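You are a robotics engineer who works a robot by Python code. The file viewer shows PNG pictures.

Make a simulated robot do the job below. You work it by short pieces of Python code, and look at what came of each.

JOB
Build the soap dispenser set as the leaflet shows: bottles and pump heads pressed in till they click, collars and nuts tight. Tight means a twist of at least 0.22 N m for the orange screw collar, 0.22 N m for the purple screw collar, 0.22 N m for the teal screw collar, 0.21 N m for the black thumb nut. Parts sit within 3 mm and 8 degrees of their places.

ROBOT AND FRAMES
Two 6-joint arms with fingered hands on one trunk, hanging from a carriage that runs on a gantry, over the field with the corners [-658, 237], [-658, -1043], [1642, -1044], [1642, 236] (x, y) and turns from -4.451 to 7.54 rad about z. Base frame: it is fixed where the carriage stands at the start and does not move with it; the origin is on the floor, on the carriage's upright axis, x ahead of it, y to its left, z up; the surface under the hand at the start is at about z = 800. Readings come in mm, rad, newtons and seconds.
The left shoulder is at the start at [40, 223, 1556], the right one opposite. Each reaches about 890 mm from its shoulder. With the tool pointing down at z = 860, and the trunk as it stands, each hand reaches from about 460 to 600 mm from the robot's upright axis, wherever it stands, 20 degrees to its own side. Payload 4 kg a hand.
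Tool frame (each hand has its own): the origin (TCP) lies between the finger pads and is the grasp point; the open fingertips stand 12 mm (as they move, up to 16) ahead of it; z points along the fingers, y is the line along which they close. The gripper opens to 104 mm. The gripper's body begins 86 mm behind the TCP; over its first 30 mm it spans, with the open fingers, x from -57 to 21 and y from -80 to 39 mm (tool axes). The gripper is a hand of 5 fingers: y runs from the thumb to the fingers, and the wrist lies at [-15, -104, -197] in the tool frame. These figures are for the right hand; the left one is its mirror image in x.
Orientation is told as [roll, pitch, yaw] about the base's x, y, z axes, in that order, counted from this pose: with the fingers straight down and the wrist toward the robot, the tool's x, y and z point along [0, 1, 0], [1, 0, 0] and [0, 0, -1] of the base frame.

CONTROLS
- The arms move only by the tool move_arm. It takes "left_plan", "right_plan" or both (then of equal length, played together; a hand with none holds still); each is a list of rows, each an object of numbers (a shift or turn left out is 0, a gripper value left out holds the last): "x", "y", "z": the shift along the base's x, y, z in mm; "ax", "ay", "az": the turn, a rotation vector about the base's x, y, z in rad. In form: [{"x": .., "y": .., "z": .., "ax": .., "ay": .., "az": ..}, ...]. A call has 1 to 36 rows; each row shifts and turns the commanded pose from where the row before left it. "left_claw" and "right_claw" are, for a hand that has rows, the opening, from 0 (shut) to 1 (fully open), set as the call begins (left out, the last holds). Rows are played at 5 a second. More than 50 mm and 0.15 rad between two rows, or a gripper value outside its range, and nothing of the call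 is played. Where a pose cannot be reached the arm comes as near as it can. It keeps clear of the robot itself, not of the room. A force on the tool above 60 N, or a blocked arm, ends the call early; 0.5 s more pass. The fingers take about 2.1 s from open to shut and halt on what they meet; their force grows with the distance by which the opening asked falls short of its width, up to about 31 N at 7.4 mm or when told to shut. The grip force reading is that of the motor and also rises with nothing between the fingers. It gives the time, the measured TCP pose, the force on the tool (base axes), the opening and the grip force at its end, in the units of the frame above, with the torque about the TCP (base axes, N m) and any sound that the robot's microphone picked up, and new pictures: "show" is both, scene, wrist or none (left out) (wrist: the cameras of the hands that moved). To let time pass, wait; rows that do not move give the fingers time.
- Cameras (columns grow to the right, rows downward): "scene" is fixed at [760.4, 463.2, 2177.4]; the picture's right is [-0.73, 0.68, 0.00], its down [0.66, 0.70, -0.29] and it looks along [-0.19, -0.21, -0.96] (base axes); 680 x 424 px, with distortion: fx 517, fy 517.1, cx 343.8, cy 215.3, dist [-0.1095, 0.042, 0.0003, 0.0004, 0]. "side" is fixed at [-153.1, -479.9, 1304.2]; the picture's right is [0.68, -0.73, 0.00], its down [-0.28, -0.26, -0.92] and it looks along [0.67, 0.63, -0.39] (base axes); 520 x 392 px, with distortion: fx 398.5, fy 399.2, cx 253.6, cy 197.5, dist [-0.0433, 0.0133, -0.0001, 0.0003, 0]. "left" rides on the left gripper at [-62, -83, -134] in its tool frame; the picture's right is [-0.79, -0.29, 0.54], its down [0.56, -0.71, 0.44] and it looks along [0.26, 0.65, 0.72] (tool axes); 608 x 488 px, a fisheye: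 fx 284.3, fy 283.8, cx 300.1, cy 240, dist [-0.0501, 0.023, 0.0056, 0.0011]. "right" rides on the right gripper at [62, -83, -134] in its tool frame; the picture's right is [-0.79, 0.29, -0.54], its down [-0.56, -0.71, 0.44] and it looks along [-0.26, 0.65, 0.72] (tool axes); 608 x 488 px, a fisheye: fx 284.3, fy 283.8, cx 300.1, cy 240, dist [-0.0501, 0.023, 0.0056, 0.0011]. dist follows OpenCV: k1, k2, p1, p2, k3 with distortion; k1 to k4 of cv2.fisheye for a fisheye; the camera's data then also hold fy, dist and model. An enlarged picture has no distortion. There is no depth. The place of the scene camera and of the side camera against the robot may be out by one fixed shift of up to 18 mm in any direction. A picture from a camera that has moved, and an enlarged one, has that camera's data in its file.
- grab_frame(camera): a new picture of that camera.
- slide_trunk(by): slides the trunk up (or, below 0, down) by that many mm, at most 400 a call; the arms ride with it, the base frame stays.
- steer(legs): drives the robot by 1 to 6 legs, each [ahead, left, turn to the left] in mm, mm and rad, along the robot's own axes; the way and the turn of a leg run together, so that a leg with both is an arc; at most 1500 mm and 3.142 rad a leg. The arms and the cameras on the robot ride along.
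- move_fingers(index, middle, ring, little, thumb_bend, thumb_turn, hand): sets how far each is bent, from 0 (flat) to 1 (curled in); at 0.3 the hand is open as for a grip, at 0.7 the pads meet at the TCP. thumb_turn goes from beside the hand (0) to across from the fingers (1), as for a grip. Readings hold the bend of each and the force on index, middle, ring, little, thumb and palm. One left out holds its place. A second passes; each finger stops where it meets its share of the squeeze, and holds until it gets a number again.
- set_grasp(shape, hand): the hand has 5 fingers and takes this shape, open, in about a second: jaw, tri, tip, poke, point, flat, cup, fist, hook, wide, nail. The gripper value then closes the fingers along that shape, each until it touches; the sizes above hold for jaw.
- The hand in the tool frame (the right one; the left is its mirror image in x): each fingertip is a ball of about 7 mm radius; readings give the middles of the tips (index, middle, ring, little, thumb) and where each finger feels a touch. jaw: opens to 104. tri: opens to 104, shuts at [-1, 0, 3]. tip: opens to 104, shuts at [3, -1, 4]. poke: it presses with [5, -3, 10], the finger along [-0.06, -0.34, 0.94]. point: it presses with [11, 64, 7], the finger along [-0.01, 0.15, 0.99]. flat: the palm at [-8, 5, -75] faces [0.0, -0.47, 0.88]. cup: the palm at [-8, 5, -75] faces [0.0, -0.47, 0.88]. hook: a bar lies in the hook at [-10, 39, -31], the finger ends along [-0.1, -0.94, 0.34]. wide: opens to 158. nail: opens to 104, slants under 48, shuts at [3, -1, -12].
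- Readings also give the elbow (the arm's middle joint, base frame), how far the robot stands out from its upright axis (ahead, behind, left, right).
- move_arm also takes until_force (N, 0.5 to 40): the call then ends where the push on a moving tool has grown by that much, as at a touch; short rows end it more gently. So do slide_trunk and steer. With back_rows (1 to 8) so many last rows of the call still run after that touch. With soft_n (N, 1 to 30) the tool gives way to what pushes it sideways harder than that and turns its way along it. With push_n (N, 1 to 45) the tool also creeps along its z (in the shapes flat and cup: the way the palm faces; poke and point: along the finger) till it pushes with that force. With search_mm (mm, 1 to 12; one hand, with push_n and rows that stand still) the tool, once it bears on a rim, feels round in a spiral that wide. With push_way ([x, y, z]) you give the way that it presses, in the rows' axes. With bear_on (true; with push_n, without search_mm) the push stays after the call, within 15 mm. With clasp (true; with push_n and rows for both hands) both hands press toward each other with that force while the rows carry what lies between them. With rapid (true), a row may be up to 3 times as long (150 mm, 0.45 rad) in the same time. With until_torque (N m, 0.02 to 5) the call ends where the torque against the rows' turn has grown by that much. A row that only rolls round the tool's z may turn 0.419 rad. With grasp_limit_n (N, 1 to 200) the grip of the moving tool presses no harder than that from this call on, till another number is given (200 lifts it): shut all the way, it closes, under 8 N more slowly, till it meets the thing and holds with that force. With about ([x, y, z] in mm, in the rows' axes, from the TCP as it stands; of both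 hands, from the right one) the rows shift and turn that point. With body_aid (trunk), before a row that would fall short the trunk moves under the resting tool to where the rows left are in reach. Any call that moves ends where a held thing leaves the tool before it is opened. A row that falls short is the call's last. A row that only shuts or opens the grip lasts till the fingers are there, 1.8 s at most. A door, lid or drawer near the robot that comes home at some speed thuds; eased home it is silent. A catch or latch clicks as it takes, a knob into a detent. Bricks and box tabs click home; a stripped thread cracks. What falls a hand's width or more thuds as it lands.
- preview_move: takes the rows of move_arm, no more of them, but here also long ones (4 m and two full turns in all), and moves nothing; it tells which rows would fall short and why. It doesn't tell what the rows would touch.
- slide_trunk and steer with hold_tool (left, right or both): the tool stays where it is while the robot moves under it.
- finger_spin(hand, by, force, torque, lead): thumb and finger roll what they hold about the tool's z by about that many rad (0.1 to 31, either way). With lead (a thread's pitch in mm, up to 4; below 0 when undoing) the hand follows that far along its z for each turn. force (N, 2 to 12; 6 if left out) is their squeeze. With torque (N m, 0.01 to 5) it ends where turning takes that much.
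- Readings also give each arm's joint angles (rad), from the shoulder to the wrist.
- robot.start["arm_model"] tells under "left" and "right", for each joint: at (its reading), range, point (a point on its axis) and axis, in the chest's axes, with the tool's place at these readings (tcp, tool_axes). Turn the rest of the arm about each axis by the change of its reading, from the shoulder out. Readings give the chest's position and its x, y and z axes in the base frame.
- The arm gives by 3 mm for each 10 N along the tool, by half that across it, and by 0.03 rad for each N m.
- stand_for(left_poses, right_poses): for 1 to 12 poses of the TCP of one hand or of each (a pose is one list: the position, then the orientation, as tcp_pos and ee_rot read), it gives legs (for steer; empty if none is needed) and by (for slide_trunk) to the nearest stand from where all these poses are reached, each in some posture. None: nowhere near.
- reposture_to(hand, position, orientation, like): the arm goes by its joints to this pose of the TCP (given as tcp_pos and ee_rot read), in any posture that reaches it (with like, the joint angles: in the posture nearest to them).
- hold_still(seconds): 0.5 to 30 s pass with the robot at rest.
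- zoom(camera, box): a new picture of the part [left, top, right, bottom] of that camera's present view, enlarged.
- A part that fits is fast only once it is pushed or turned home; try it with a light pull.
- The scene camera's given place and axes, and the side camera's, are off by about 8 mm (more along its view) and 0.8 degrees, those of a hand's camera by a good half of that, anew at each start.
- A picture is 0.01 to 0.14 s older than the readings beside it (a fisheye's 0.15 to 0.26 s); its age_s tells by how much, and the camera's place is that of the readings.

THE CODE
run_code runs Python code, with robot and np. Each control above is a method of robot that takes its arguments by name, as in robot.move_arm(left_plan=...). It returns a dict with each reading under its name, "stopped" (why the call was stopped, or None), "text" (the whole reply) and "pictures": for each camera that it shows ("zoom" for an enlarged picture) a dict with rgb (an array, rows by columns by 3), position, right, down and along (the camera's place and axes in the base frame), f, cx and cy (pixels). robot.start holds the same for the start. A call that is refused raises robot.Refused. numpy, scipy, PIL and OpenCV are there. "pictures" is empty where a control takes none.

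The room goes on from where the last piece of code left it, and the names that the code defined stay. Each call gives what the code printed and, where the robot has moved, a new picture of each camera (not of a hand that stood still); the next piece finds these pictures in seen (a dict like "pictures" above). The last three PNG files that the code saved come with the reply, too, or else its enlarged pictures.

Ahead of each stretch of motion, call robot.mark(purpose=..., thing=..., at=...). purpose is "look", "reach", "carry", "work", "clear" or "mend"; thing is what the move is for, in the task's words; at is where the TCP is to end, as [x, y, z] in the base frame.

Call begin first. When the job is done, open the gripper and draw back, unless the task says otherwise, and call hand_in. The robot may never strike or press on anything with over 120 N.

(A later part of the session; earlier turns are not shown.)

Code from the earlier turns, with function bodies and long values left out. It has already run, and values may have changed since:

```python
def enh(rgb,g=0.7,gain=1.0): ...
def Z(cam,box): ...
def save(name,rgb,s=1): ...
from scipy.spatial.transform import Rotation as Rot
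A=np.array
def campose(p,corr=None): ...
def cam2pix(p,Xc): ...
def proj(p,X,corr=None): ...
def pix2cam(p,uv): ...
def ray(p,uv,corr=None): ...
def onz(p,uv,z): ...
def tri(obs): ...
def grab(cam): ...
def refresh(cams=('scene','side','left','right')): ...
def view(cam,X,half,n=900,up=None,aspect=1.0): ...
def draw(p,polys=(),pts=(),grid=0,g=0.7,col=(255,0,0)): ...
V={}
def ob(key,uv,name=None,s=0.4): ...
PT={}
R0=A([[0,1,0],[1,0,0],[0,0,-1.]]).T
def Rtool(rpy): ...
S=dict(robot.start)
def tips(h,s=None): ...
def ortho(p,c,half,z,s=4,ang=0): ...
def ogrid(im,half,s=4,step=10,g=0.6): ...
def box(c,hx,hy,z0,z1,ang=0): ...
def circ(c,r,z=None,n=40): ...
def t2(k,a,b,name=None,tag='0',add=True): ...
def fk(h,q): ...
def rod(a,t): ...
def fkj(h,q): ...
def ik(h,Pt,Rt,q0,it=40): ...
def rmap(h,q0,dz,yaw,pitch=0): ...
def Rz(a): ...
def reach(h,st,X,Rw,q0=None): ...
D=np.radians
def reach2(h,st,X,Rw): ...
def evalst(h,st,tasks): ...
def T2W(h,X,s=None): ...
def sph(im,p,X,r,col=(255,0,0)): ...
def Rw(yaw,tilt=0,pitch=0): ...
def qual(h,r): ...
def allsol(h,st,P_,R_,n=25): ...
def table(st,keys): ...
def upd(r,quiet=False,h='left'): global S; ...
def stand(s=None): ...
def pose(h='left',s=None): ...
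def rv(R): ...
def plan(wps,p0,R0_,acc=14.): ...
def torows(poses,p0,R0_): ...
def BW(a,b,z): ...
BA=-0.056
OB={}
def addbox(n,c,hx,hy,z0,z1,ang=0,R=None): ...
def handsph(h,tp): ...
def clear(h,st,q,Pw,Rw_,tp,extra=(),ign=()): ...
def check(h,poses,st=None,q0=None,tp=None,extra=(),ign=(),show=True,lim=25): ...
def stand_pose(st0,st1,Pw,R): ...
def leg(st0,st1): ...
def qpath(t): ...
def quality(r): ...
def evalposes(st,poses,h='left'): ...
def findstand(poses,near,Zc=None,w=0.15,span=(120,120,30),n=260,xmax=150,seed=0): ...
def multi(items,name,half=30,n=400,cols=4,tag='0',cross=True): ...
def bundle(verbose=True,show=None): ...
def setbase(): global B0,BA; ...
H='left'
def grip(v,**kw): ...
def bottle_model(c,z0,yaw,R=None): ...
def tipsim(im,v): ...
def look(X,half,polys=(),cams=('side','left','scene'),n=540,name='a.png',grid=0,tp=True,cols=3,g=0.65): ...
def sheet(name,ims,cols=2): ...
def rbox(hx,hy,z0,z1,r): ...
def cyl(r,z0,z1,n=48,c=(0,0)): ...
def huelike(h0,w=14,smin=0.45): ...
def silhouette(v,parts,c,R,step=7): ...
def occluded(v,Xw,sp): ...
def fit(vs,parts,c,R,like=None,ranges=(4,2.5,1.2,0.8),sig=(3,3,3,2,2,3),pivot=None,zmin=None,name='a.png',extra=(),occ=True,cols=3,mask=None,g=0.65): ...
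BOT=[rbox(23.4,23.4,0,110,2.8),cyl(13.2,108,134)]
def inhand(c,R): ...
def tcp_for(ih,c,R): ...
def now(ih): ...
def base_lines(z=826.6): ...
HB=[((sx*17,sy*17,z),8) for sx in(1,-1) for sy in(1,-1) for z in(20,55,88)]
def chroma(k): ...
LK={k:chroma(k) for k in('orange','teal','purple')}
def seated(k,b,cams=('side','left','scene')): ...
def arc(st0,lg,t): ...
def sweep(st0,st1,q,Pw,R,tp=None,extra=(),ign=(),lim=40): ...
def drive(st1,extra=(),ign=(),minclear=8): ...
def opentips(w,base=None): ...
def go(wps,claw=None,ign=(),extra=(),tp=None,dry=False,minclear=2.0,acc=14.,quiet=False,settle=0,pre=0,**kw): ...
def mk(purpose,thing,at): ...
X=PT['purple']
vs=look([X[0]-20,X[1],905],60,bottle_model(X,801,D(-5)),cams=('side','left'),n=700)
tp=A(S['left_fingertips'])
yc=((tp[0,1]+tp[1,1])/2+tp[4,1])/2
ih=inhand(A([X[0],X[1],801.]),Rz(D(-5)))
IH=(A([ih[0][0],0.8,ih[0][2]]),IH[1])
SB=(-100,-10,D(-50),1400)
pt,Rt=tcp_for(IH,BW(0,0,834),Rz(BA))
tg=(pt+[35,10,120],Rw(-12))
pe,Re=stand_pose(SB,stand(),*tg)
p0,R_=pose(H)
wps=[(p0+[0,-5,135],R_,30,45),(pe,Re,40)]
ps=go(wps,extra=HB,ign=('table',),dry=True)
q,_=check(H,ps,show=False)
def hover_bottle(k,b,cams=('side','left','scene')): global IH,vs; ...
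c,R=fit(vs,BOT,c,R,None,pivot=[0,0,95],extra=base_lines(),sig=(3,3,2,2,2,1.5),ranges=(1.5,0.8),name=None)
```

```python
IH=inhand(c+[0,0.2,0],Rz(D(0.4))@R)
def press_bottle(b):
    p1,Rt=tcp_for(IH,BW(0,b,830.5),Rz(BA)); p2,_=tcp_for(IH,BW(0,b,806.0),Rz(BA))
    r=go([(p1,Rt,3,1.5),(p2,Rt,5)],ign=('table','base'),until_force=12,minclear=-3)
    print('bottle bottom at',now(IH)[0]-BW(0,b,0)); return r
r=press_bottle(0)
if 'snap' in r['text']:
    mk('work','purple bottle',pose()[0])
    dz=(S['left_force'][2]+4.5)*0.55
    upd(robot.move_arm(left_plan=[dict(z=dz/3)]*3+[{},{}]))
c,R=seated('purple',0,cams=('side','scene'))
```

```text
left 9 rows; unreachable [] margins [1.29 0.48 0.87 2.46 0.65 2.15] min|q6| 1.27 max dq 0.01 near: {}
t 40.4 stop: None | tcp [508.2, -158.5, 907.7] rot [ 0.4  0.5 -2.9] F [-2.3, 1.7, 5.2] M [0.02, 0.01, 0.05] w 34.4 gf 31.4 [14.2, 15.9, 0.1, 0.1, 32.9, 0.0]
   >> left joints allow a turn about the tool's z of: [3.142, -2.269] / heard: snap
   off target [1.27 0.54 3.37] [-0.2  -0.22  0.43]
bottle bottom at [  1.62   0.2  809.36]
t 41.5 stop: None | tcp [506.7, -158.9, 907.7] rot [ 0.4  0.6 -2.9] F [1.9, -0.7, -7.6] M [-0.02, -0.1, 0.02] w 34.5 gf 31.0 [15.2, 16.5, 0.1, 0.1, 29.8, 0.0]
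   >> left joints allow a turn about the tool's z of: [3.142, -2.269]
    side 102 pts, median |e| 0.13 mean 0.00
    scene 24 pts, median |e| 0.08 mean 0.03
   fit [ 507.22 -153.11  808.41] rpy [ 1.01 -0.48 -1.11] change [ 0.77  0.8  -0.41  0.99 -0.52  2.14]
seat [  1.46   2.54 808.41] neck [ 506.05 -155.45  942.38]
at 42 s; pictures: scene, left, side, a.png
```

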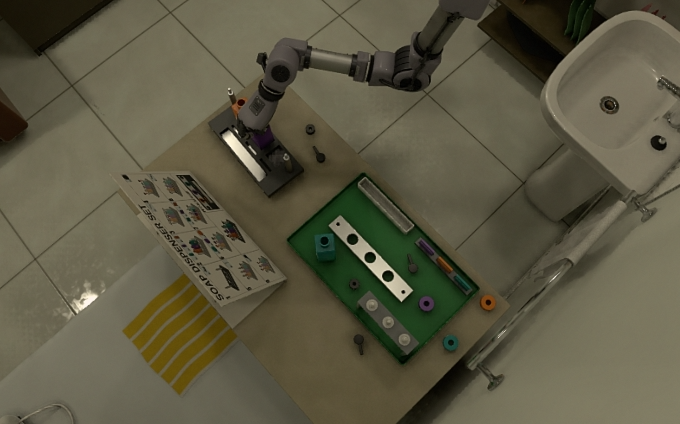

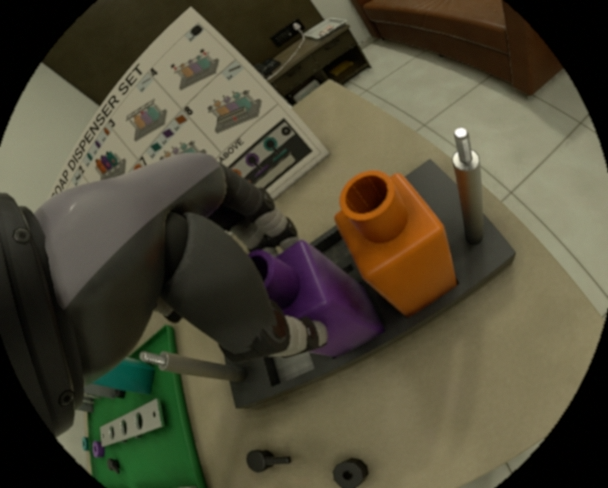

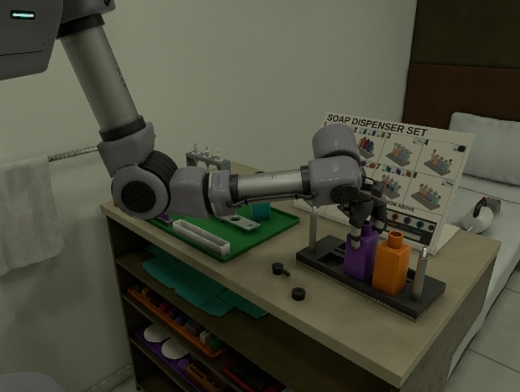

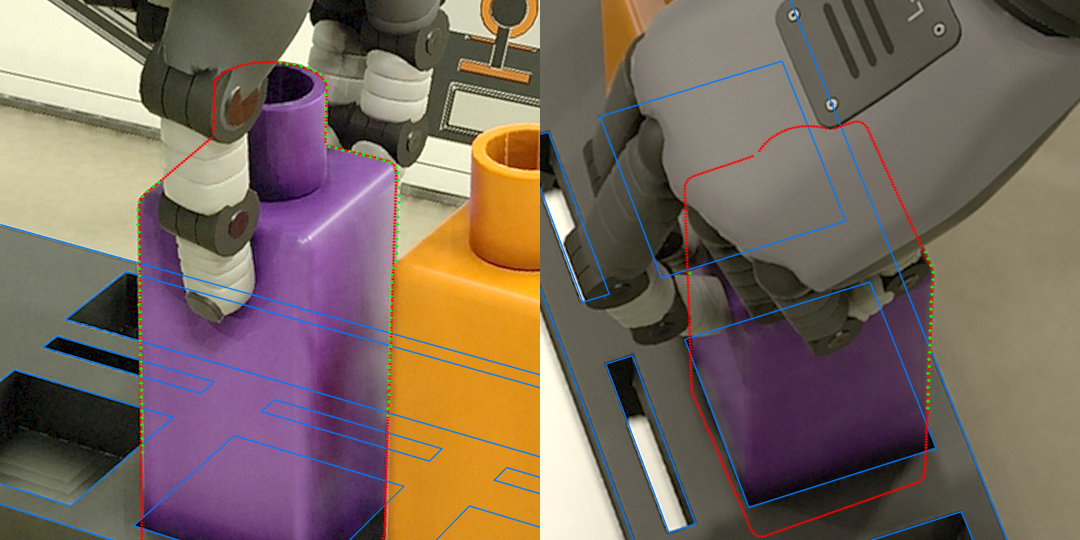

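```python
addbox('purple',BW(0,0,0),23.5,23.5,808,919,BA); addbox('purpleN',BW(0,0,0),13,13,808,943,BA)
Xc=T2W('left',[45,5,-50]); ims=[]
for cam in('side','scene'):
    v=view(cam,Xc,50,780); V[('f',cam)]=v; im=draw(v,grid=50,g=0.45)
    for X_,r_ in handsph('left',S['left_fingertips'])[19:27]: sph(im,v,T2W('left',X_),r_)
    ims.append(im)
sheet('a.png',ims)
print([(np.round(x),r) for x,r in handsph('left',S['left_fingertips'])[19:27]])
```

```text
[(array([ 27.,  -4., -66.]), 7.2), (array([ 28.,  14., -48.]), 9), (array([ 28.,  31., -33.]), 11), (array([ 29.,  26., -56.]), 11), (array([ 44.,  -8., -71.]), 7.2), (array([ 45.,   7., -50.]), 9), (array([ 47.,  20., -32.]), 11), (array([ 48.,  21., -56.]), 11)]
at 42 s; pictures: a.png
```

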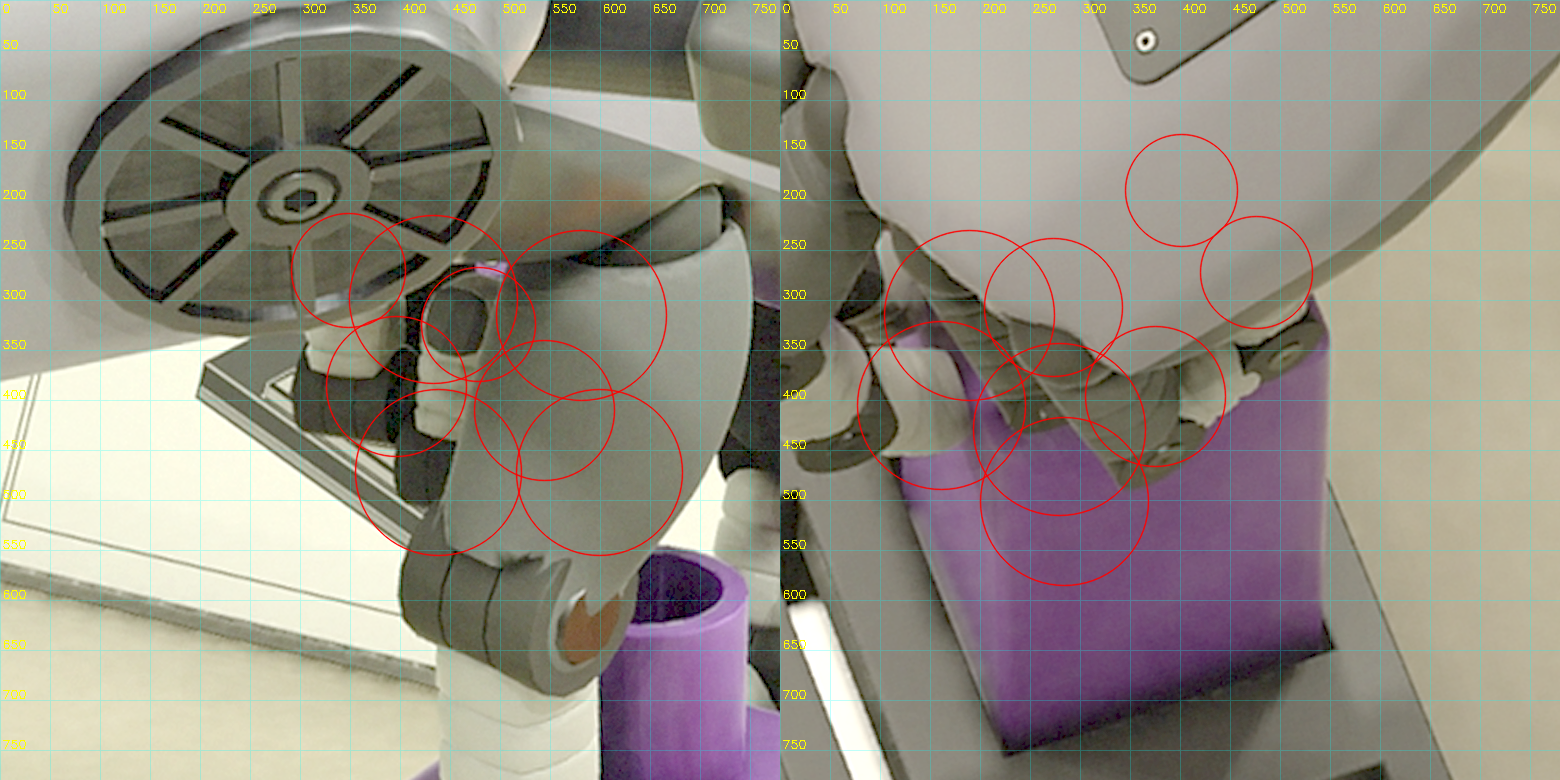

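```python
Xd,e=tri([(V[('f','side')],(342,405)),(V[('f','scene')],(490,335))]); p,Rt_=pose(); print(Rt_.T@(Xd-p),e)
_hs=handsph
def handsph(h,tp):
    s=_hs(h,tp); tp=A(tp,float); sg=1 if h=='left' else -1
    for i in range(4):
        t=tp[i]
        if t[2]<-38:
            k=11+4*i; J=A([t[0]+sg*(i+1),(22,24,22,12)[i],(-40,-38,-41,-47)[i]]); Dp=A([t[0]+sg*1,t[1]+3,min(t[2]+17,-38)])
            s[k+1]=(Dp,8.5); s[k+2]=(J,9); s[k+3]=((J+A([(-11,10,30,50)[i]*sg,22,-80]))/2,10)
    return s
X=PT['teal']
pl=[(A([X[0],X[1],900]),Rw(-36.2)),(A([X[0],X[1],975]),Rw(-36.2)),(A([590,50,990.]),Rw(-20)),(BW(0,68,960),Rw(-3.2)),(BW(0,68,905),Rw(-3.2))]
print(evalposes(stand(),pl))
ST=findstand(pl,stand(),w=0.1,n=200)
```

```text
[ 43.57  -9.11 -53.28] [0.22, 0.22]
[-0.3  -0.3  -0.3   0.57  0.6 ]
stand [-158.    9.  -37. 1401.] [0.4  0.41 0.6  0.4  0.4 ]
at 42 s; pictures: none, as the robot has not moved
```

```python
def transfer(st1,tg,lift,claw=None,tp=None,extra=(),ign=(),pre=0,dry=False,minclear=2.0,v=42,**kw):
    """arm to the pose that the drive to st1 turns into tg, then drive"""
    pe,Re=stand_pose(st1,stand(),*tg); wps=list(lift)+[(pe,Re,v)]
    print('   arm first to',pe,np.round(np.degrees(Rot.from_matrix(Re@R0.T).as_euler('xyz'))))
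    ps=go(wps,tp=tp,extra=extra,ign=ign,dry=True); q,bad=check(H,ps,show=False)
    mc=sweep(stand(),st1,q,pe,Re,tp=tp,extra=extra,ign=ign)
    if dry: return q
    assert mc>8 and not bad
    r=go(wps,claw=claw,tp=tp,extra=extra,ign=ign,pre=pre,minclear=minclear,**kw); assert not r['stopped'],r['stopped']
    return drive(st1,extra=extra,ign=ign)
p0,R_=pose(); mk('clear','purple bottle',p0)
grip(0.64)
mk('reach','teal bottle',[X[0],X[1],901])
tg=(A([X[0]-5,X[1]-15,985]),Rw(-34))
transfer(ST,tg,[(p0+[0,0,70],R_,25,30)])
tg=A([X[0],X[1],902]); Rg=Rw(-36.2)
go([(tg+[0,0,52],Rg,25,22),(tg,Rg,16)],ign=('teal',))
refresh(('side','left'))
vs=look([X[0],X[1],905],60,bottle_model(X,804.8,D(-36.2)),cams=('side','left'),n=600)
```

```text
t 44.0 stop: None | tcp [506.8, -159.0, 907.4] rot [ 0.4  0.5 -2.9] F [0.1, 0.0, 0.8] M [0.01, 0.01, 0.0] w 67.8 gf 0.1 [0.0, 0.0, 0.0, 0.0, 0.0, 0.1]
   >> left joints allow a turn about the tool's z of: [3.142, -2.269]
   tips [[-8.6, 41.0, 4.3], [10.1, 41.3, 4.3], [26.4, -7.3, -55.8], [42.2, -10.3, -62.2], [-0.2, -42.0, 3.5]]
   arm first to [664.6   -1.67 985.1 ] [  0.   0. -47.]
left 11 rows; unreachable [] margins [1.15 0.48 0.72 1.92 0.54 2.16] min|q6| 0.92 max dq 0.21 near: {'purple': (9.0, 'hand27', 0), 'purpleN': (10.2, 'hand20', 0)}
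sweep [-54.32 -23.77   0.23] near: {'tealN': (36.6, 'l:hand27', 0.83)}
left 11 rows; unreachable [] margins [1.15 0.48 0.72 1.92 0.54 2.16] min|q6| 0.92 max dq 0.21 near: {'purple': (9.0, 'hand27', 0), 'purpleN': (10.2, 'hand20', 0)}
t 46.7 stop: None | tcp [667.3, 0.1, 989.4] rot [  0.2   0.3 -47.1] F [0.3, 0.3, -0.7] M [-0.02, -0.03, 0.02] w 66.8 gf 0.2 [0.0, 0.0, 0.1, 0.0, 0.0, 0.0]
   >> left joints allow a turn about the tool's z of: [1.047, -2.618]
   off target [2.7  1.77 4.3 ] [ 0.37  0.03 -0.2 ]
sweep [-54.32 -23.77   0.23] near: {}
t 48.1 stop: None | tcp [587.1, 188.7, 986.6] rot [  0.2   0.2 -34.4] F [-0.4, -0.8, 0.2] M [-0.02, 0.01, 0.01] w 66.8 gf 0.0 [0.1, 0.0, 0.0, 0.0, 0.1, 0.0]
   stand [-157.8   10.7  -37.3 1400.8]
left 6 rows; unreachable [] margins [1.18 1.2  1.03 1.87 1.1  2.7 ] min|q6| 0.83 max dq 0.09 near: {'tealN': (2.6, 'hand20', 5)}
t 49.8 stop: None | tcp [593.1, 204.2, 902.4] rot [ -0.2   0.3 -36.1] F [-0.3, 0.4, -0.6] M [-0.01, 0.0, 0.0] w 66.8 gf 0.1 [0.0, 0.0, 0.0, 0.0, 0.0, 0.0]
   >> left joints allow a turn about the tool's z of: [0.698, -2.269]
   off target [ 0.62 -0.24  0.4 ] [0.03 0.33 0.1 ]
at 50 s; pictures: scene, right, left, side, a.png
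```

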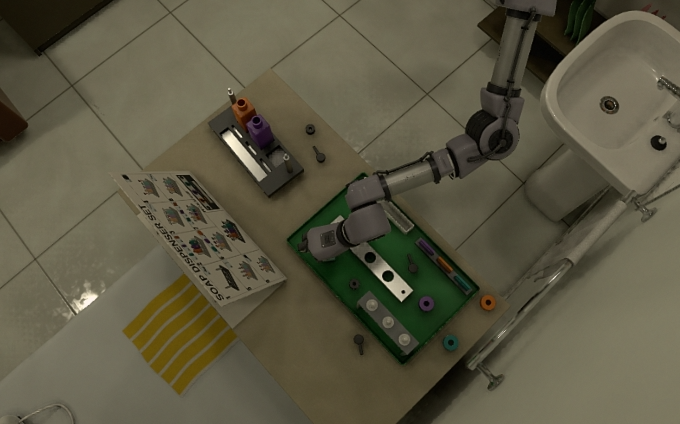

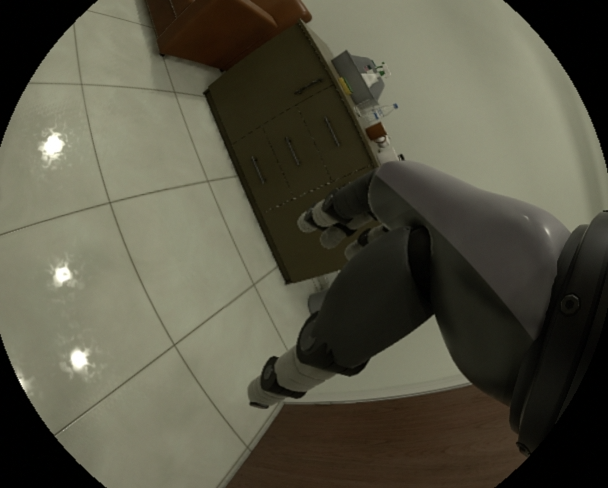

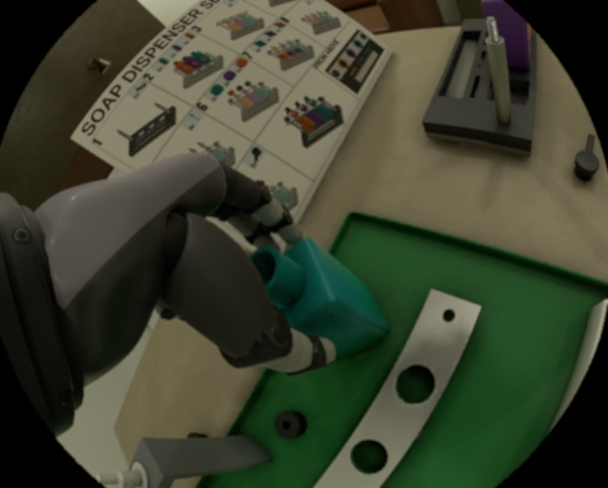

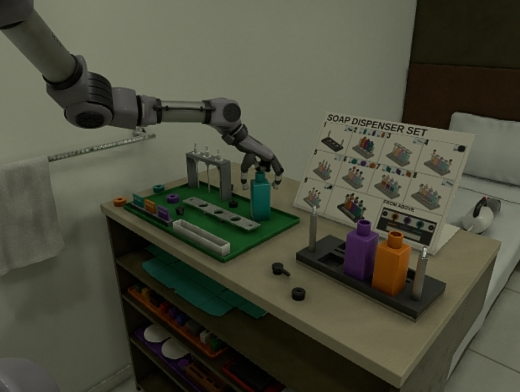

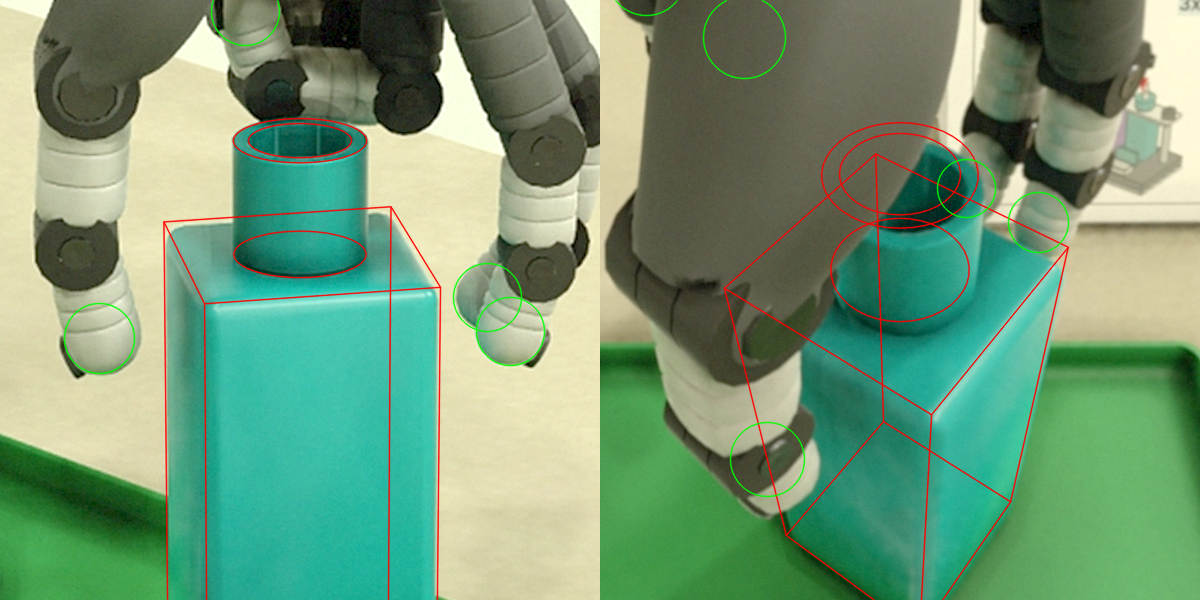

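```python
grip(0.0)
del OB['teal'],OB['tealN']
ih=inhand(A([X[0],X[1],804.8]),Rz(D(-36.2))); print(ih[0])
IH=(A([ih[0][0]+0.5,0.3,ih[0][2]]),Rtool([D(-0.3),D(0.9),D(-0.2)]).T)
pt,Rt=tcp_for(IH,BW(0,68,834),Rz(BA)); p0,R_=pose()
mk('carry','teal bottle',pt-[0,0,25])
wps=[(p0+[0,0,60],R_,25,35),(A([590,-50,965.]),Rw(-12),42,45),(pt+[0,0,22],Rt,25,16),(pt,Rt,10)]
go(wps,extra=HB,ign=('table','gtray'),dry=True)
```

```text
t 52.0 stop: None | tcp [595.4, 204.0, 904.0] rot [ -0.1   0.3 -36.1] F [0.0, -0.5, -0.1] M [0.04, 0.04, -0.04] w 35.2 gf 30.8 [15.1, 15.6, 0.0, 0.0, 30.7, 0.1]
   >> left joints allow a turn about the tool's z of: [0.698, -2.269]
   tips [[-8.2, 27.4, 4.0], [10.3, 26.8, 3.9], [26.2, -7.0, -63.0], [41.5, -9.8, -67.6], [0.3, -29.9, 2.6]]
[-1.26 -2.12 99.21]
left 16 rows; unreachable [] margins [1.24 0.41 1.05 1.88 0.75 2.37] min|q6| 0.86 max dq 0.19 near: {'plate': (23.8, 'held', 0), 'postL': (7.8, 'held', 11), 'purple': (20.3, 'held', 15), 'base': (10.4, 'held', 15)}
at 52 s; pictures: scene, left, side
```

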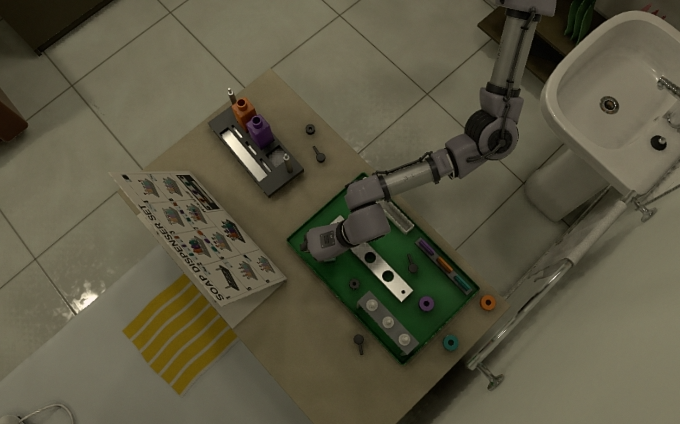

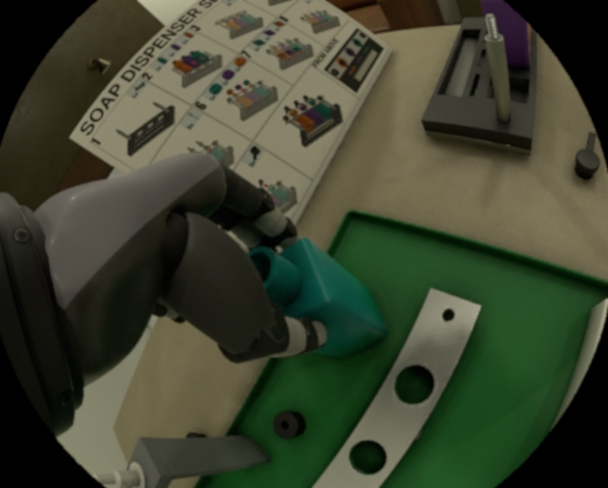

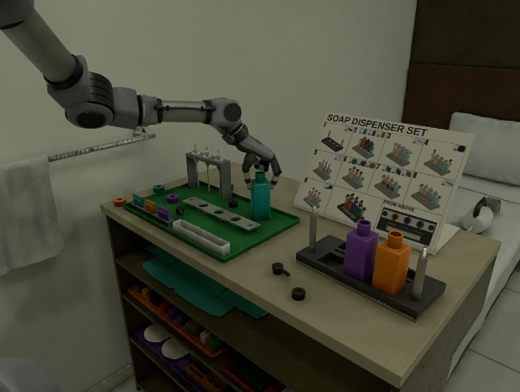

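```python
IH=(A([0.3,0.3,98.3]),IH[1]); pt,Rt=tcp_for(IH,BW(0,68,834),Rz(BA))
wps=[(p0+[0,0,60],R_,25,35),(A([597,-88,965.]),Rw(-8),42,45),(pt+[0,0,22],Rt,25,16),(pt,Rt,10)]
go(wps,extra=HB,ign=('table','gtray'),settle=1)
c,R=hover_bottle('teal',68,cams=('side','scene'))
c2,R2=fit(vs,BOT,c,R,None,pivot=[0,0,95],extra=base_lines(),sig=(3,3,2,2,2,1.5),ranges=(1.5,0.8),name='b.png'); print(Rz(-BA)@(c2-BW(0,68,826.6)))
```

```text
left 17 rows; unreachable [] margins [1.24 0.41 1.06 1.88 0.75 2.37] min|q6| 0.86 max dq 0.19 near: {'plate': (23.8, 'held', 0), 'postL': (22.4, 'held', 12), 'purple': (19.2, 'held', 16), 'base': (9.4, 'held', 16)}
t 55.8 stop: None | tcp [507.9, -85.9, 932.3] rot [-0.3  0.6 -3.6] F [0.3, -0.5, -0.5] M [0.01, 0.01, 0.0] w 35.1 gf 30.7 [15.8, 15.4, 0.0, 0.1, 31.3, 0.1]
   >> left joints allow a turn about the tool's z of: [2.094, -1.571]
   off target [-2.83  1.64  0.01] [-0.06 -0.32 -0.1 ]
    side 117 pts, median |e| 0.15 mean -0.02
    scene 71 pts, median |e| 0.21 mean 0.09
   fit [506.87 -88.12 835.12] rpy [-0.49 -0.58 -3.9 ] change [-0.7  -1.21  1.12 -0.46 -0.23 -0.55]
bottom centre off the pocket (a,b,z): [-2.57 -0.59  8.52] rpy off [-0.49 -0.58 -0.65] in hand [-1.7   0.08 97.19]
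    side 118 pts, median |e| 0.19 mean -0.18
    scene 78 pts, median |e| 0.19 mean 0.01
   fit [506.75 -88.27 834.89] rpy [-0.75 -0.25 -3.33] change [ 0.45  0.25 -0.24 -0.24  0.35  0.57]
[-2.69 -0.74  8.29]
at 56 s; pictures: scene, left, side, a.png, b.png
```

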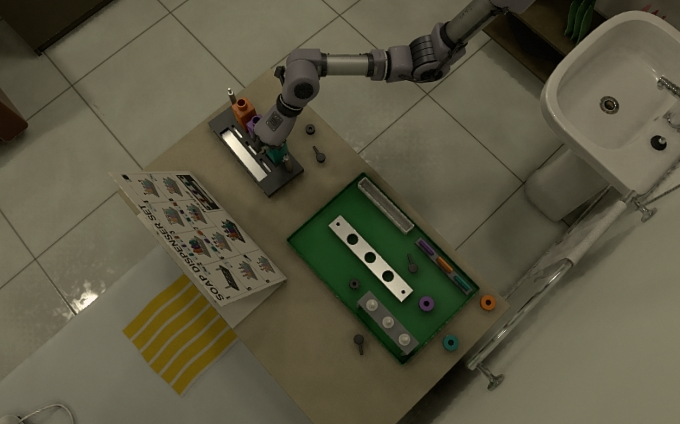

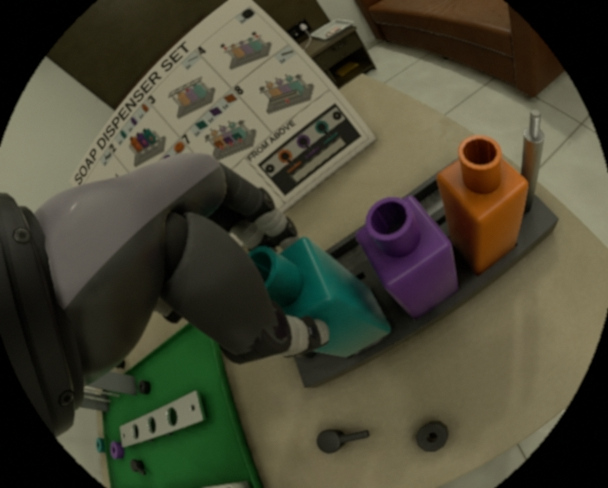

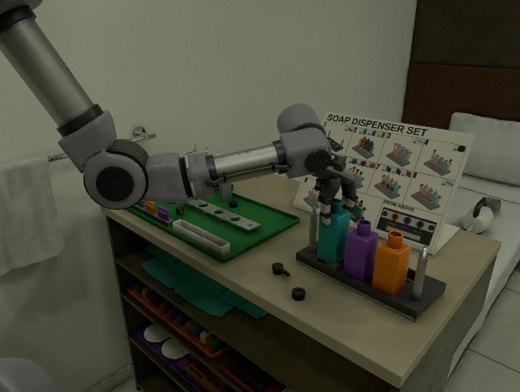

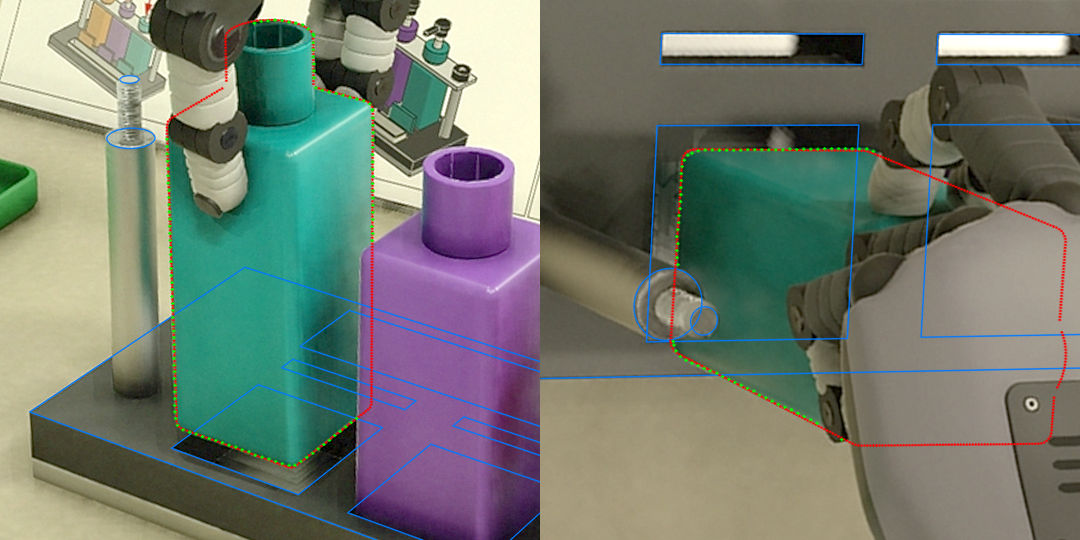

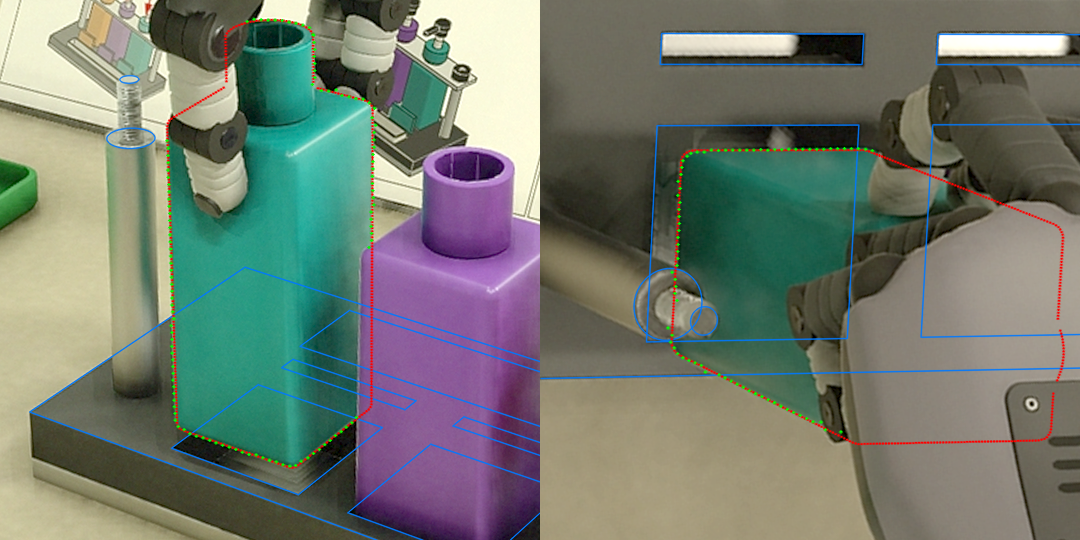

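```python
IH=inhand((c+c2)/2,Rot.from_matrix([R,R2]).mean().as_matrix())
r=press_bottle(68)
if 'snap' in r['text']:
    mk('work','teal bottle',pose()[0])
    dz=(S['left_force'][2]+3.5)*0.48
    upd(robot.move_arm(left_plan=[dict(z=dz/3)]*3+[{},{}]))
refresh(('side','left')); vs=look(BW(0,90,925),55,base_lines()+bottle_model(BW(0,68,0),809,BA),cams=('side',),n=700)
```

```text
left 7 rows; unreachable [] margins [1.52 0.4  1.15 2.49 0.81 2.33] min|q6| 1.12 max dq 0.02 near: {'postL': (3.4, 'hand25', 6)}
t 57.6 stop: None | tcp [512.5, -87.2, 906.5] rot [ 0.3  1.  -3.1] F [-4.0, 0.1, 8.2] M [0.03, -0.05, -0.02] w 35.2 gf 31.3 [13.8, 15.2, 0.0, 0.0, 32.5, 0.1]
   >> left joints allow a turn about the tool's z of: [1.92, -1.396] / heard: snap
   off target [ 1.31 -0.73  3.19] [ 0.06 -0.02  0.08]
bottle bottom at [  1.34  -0.62 809.19]
t 58.8 stop: None | tcp [511.7, -87.8, 907.0] rot [ 0.3  1.  -3.1] F [2.9, -1.9, -4.5] M [0.0, -0.16, -0.04] w 34.8 gf 31.1 [15.6, 16.7, 0.1, 0.0, 29.0, 0.0]
   >> left joints allow a turn about the tool's z of: [1.92, -1.396]
at 59 s; pictures: scene, left, side, a.png
```

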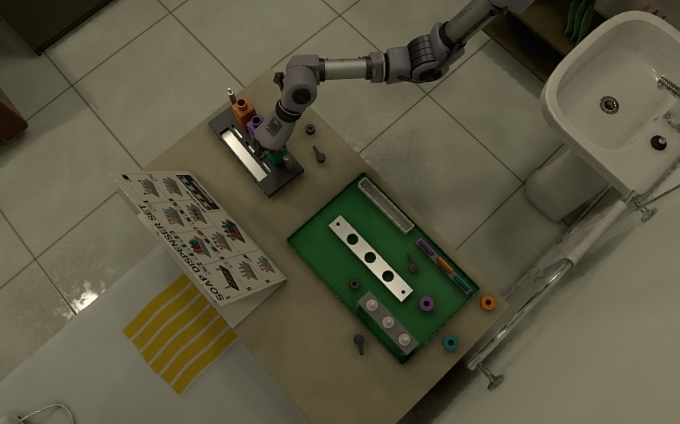

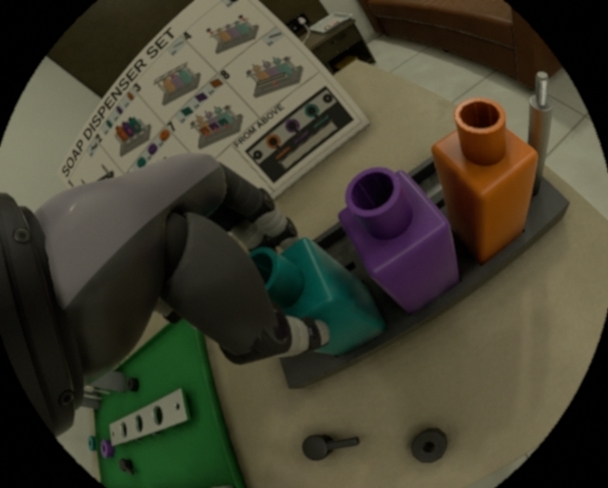

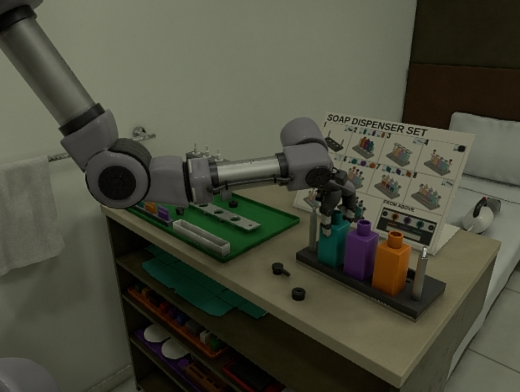

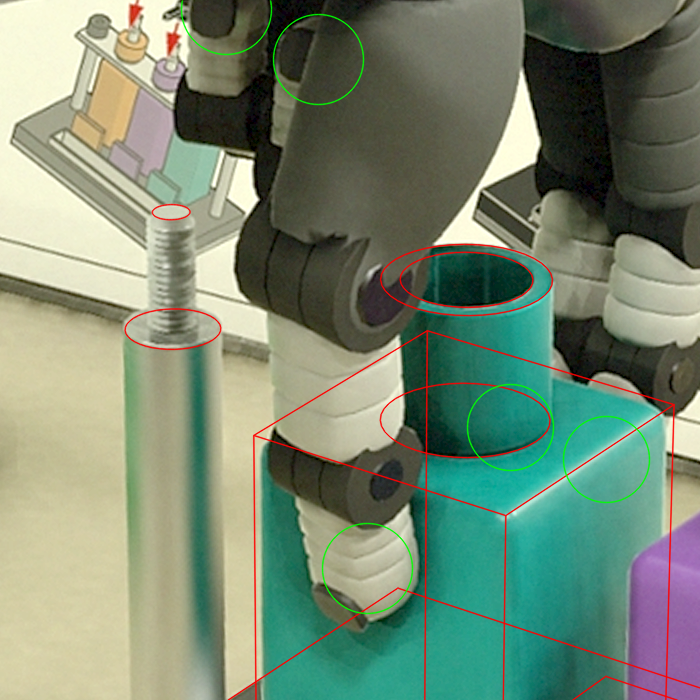

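```python
addbox('teal',BW(0,68,0),23.5,23.5,808,919,BA); addbox('tealN',BW(0,68,0),13,13,808,943,BA)
PC=(PT['ph1']+PT['ph2'])/2; d=PT['ph2']-PT['ph1']; PA=np.arctan2(-d[0],d[1]); print(PC,np.degrees(PA),np.linalg.norm(d))
def plate_lines(c,R,t=5):
    L=box([0,0],21.7,139.9,-t,0)+[circ([0,b,0],r) for b,r in((-125,5),(-68,14.5),(0,14.5),(68,14.5),(125,5))]
    return [A(l,float)@R.T+c for l in L]
refresh()
vs=look(PC+[0,-75,0],70,plate_lines(PC,Rz(PA)),cams=('side','scene'),n=780,tp=False)
pl=[(A([PC[0],PC[1],821]),Rw(0)),(A([PC[0],PC[1],890]),Rw(0)),(A([520,150,975.]),Rw(0)),(BW(0,0,975),Rw(-3.2)),(BW(0,0,925),Rw(-3.2))]
print(evalposes(stand(),pl))
SP=findstand(pl,stand(),w=0.05,n=200)
```

```text
[518.64 296.36 820.76] -0.04697134545812927 249.78822500826087
[0.42 0.4  0.54 0.28 0.29]
stand [-218.   84.  -46. 1401.] [0.4  0.4  0.55 0.43 0.42]
at 59 s; pictures: a.png
```

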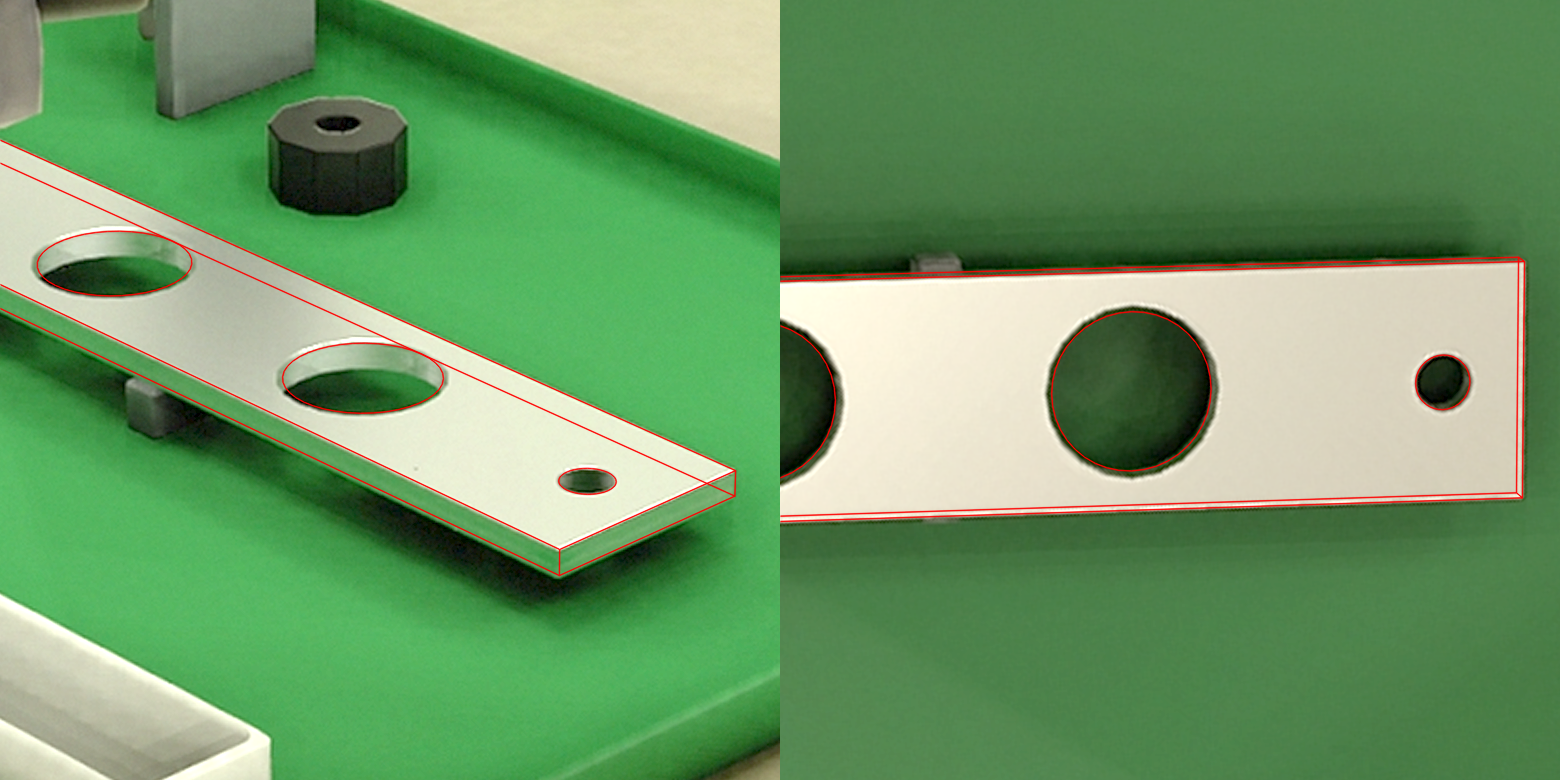

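```python
p0,R_=pose(); mk('clear','teal bottle',p0)
grip(0.62)
mk('reach','top plate',[PC[0],PC[1],821.5])
off=A([0,0,3.0])
tg=A([PC[0],PC[1]-0.5,821.8])-off
go([(p0+[0,0,75],R_,25,35),(A([518,150,960.]),Rw(0),45,70),(tg+[0,0,45],Rw(0),35,25),(tg,Rw(0),12)],ign=('plate',),settle=1,minclear=0.5)
refresh()
vs=look(PC+[0,0,10],50,plate_lines(PC,Rz(PA)),cams=('side','left'),n=780)
print(tips('left'))
```

```text
t 60.9 stop: None | tcp [511.8, -86.8, 906.9] rot [ 0.3  1.  -3.1] F [0.2, -0.3, -0.2] M [-0.01, 0.0, 0.0] w 64.0 gf 0.0 [0.0, 0.0, 0.0, 0.0, 0.0, 0.1]
   >> left joints allow a turn about the tool's z of: [1.92, -1.396]
   tips [[-8.5, 39.6, 4.4], [9.9, 39.6, 4.3], [26.1, -6.7, -55.7], [42.0, -9.7, -62.3], [0.4, -41.3, 2.3]]
left 19 rows; unreachable [] margins [0.83 0.4  0.75 2.49 0.64 2.07] min|q6| 0.59 max dq 0.14 near: {'postL': (16.3, 'hand24', 0), 'teal': (7.4, 'hand27', 0), 'tealN': (12.2, 'hand20', 0), 'gtray': (2.2, 'hand11', 18), 'nutB': (17.2, 'hand16', 18), 'table': (6.2, 'hand11', 18)}
t 65.8 stop: None | tcp [519.0, 295.9, 821.2] rot [-0.2  0.1 -0.1] F [-0.5, -0.3, -0.6] M [0.03, 0.04, -0.02] w 64.0 gf 0.0 [0.0, 0.1, 0.0, 0.0, 0.0, 0.0]
   >> left joints allow a turn about the tool's z of: [1.222, -1.92]
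   off target [0.36 0.04 2.4 ] [-0.17  0.11 -0.11]
[[558.57 287.31 816.75]
 [558.61 305.71 816.79]
 [512.46 322.18 876.83]
 [509.51 338.11 883.39]
 [477.7  296.38 818.98]]
at 66 s; pictures: scene, left, side, a.png
```

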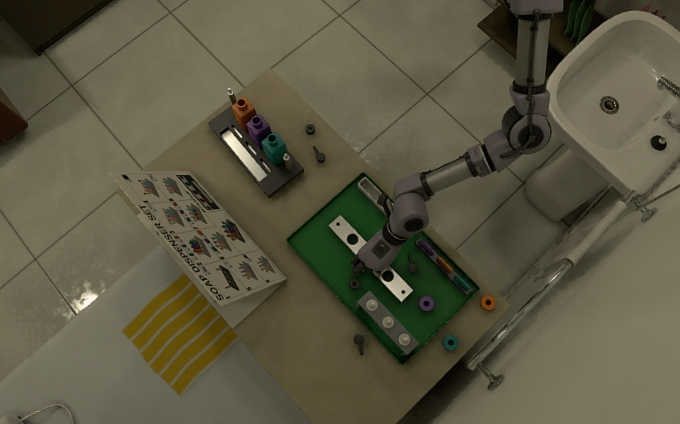

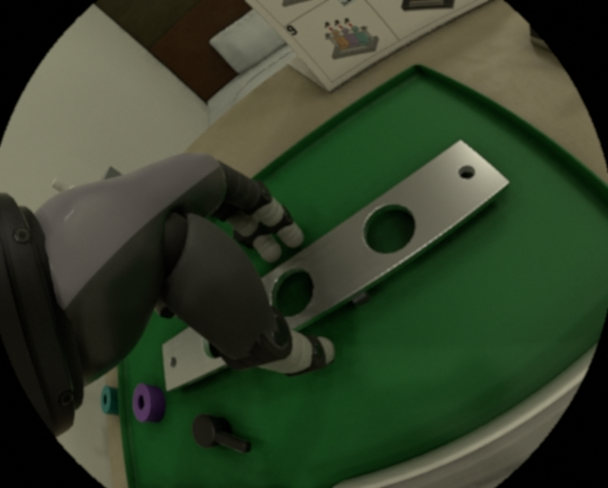

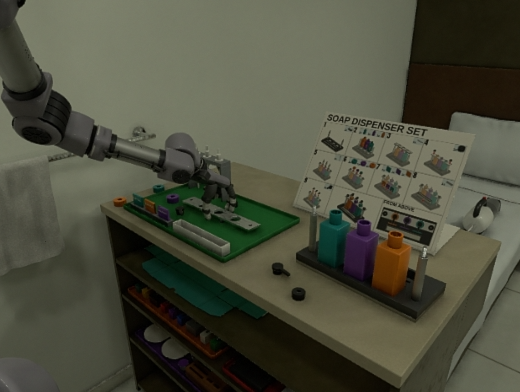

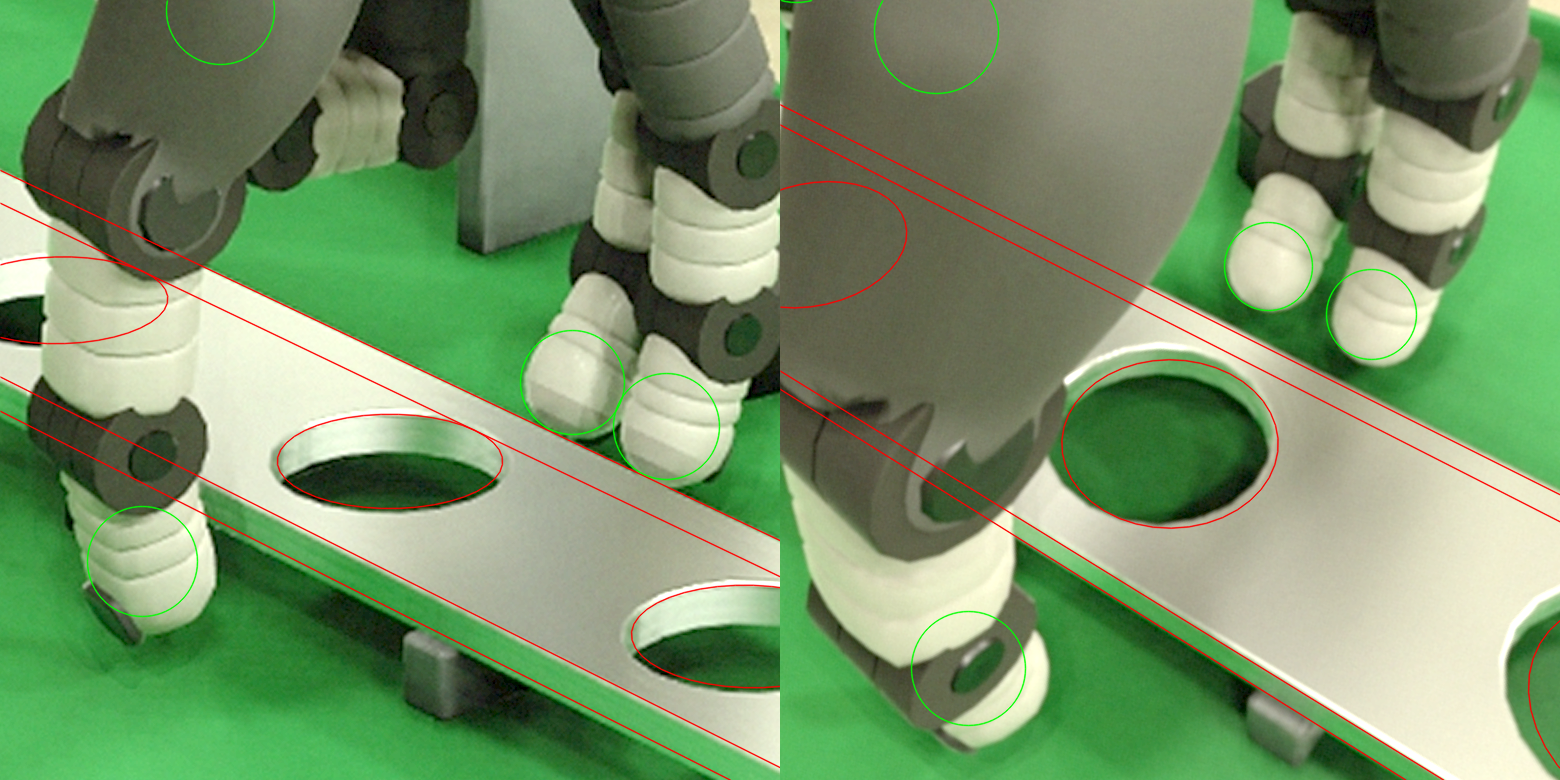

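```python
upd(robot.move_arm(left_plan=[dict(z=0.8)]+[{}]*7,left_claw=0.0)); print(S['left_fingertips'])
del OB['plate']
PLATE=[np.array([[sx*21.7,sy*139.9,z] for sx in(1,-1) for sy in(1,-1) for z in(0,-5)],float)]
refresh()
vs=[view('side',PC,110,600,aspect=1.3),view('scene',PC,150,600,aspect=1.3)]
c,R=fit(vs,PLATE,PC,Rz(PA),None,sig=(2,2,1,0.5,2,1),ranges=(3,1.5,0.8),cols=2)
IH=inhand(c,R); print(IH)
```

```text
t 68.7 stop: None | tcp [518.6, 295.7, 820.6] rot [-0.2  0.1 -0.1] F [-1.5, 0.4, 0.1] M [0.0, 0.04, -0.01] w 32.3 gf 30.7 [15.0, 15.8, 0.0, 0.1, 30.9, 0.1]
   >> left joints allow a turn about the tool's z of: [1.222, -1.92]
[[-7.9, 25.2, 4.3], [9.8, 25.5, 4.5], [26.6, -4.7, -65.4], [42.9, -7.6, -69.6], [0.6, -26.3, 3.1]]
    side 169 pts, median |e| 0.01 mean -0.00
    scene 141 pts, median |e| 0.01 mean 0.01
   fit [516.99 296.04 820.81] rpy [ 0.06 -1.33 -0.1 ] change [-1.66 -0.32  0.05  0.06 -1.33 -0.06]
(array([ 0.34, -1.62, -0.21]), array([[ 0.  ,  1.  , -0.  ],
       [ 1.  , -0.  , -0.03],
       [-0.03, -0.  , -1.  ]]))
at 69 s; pictures: scene, left, side, a.png
```

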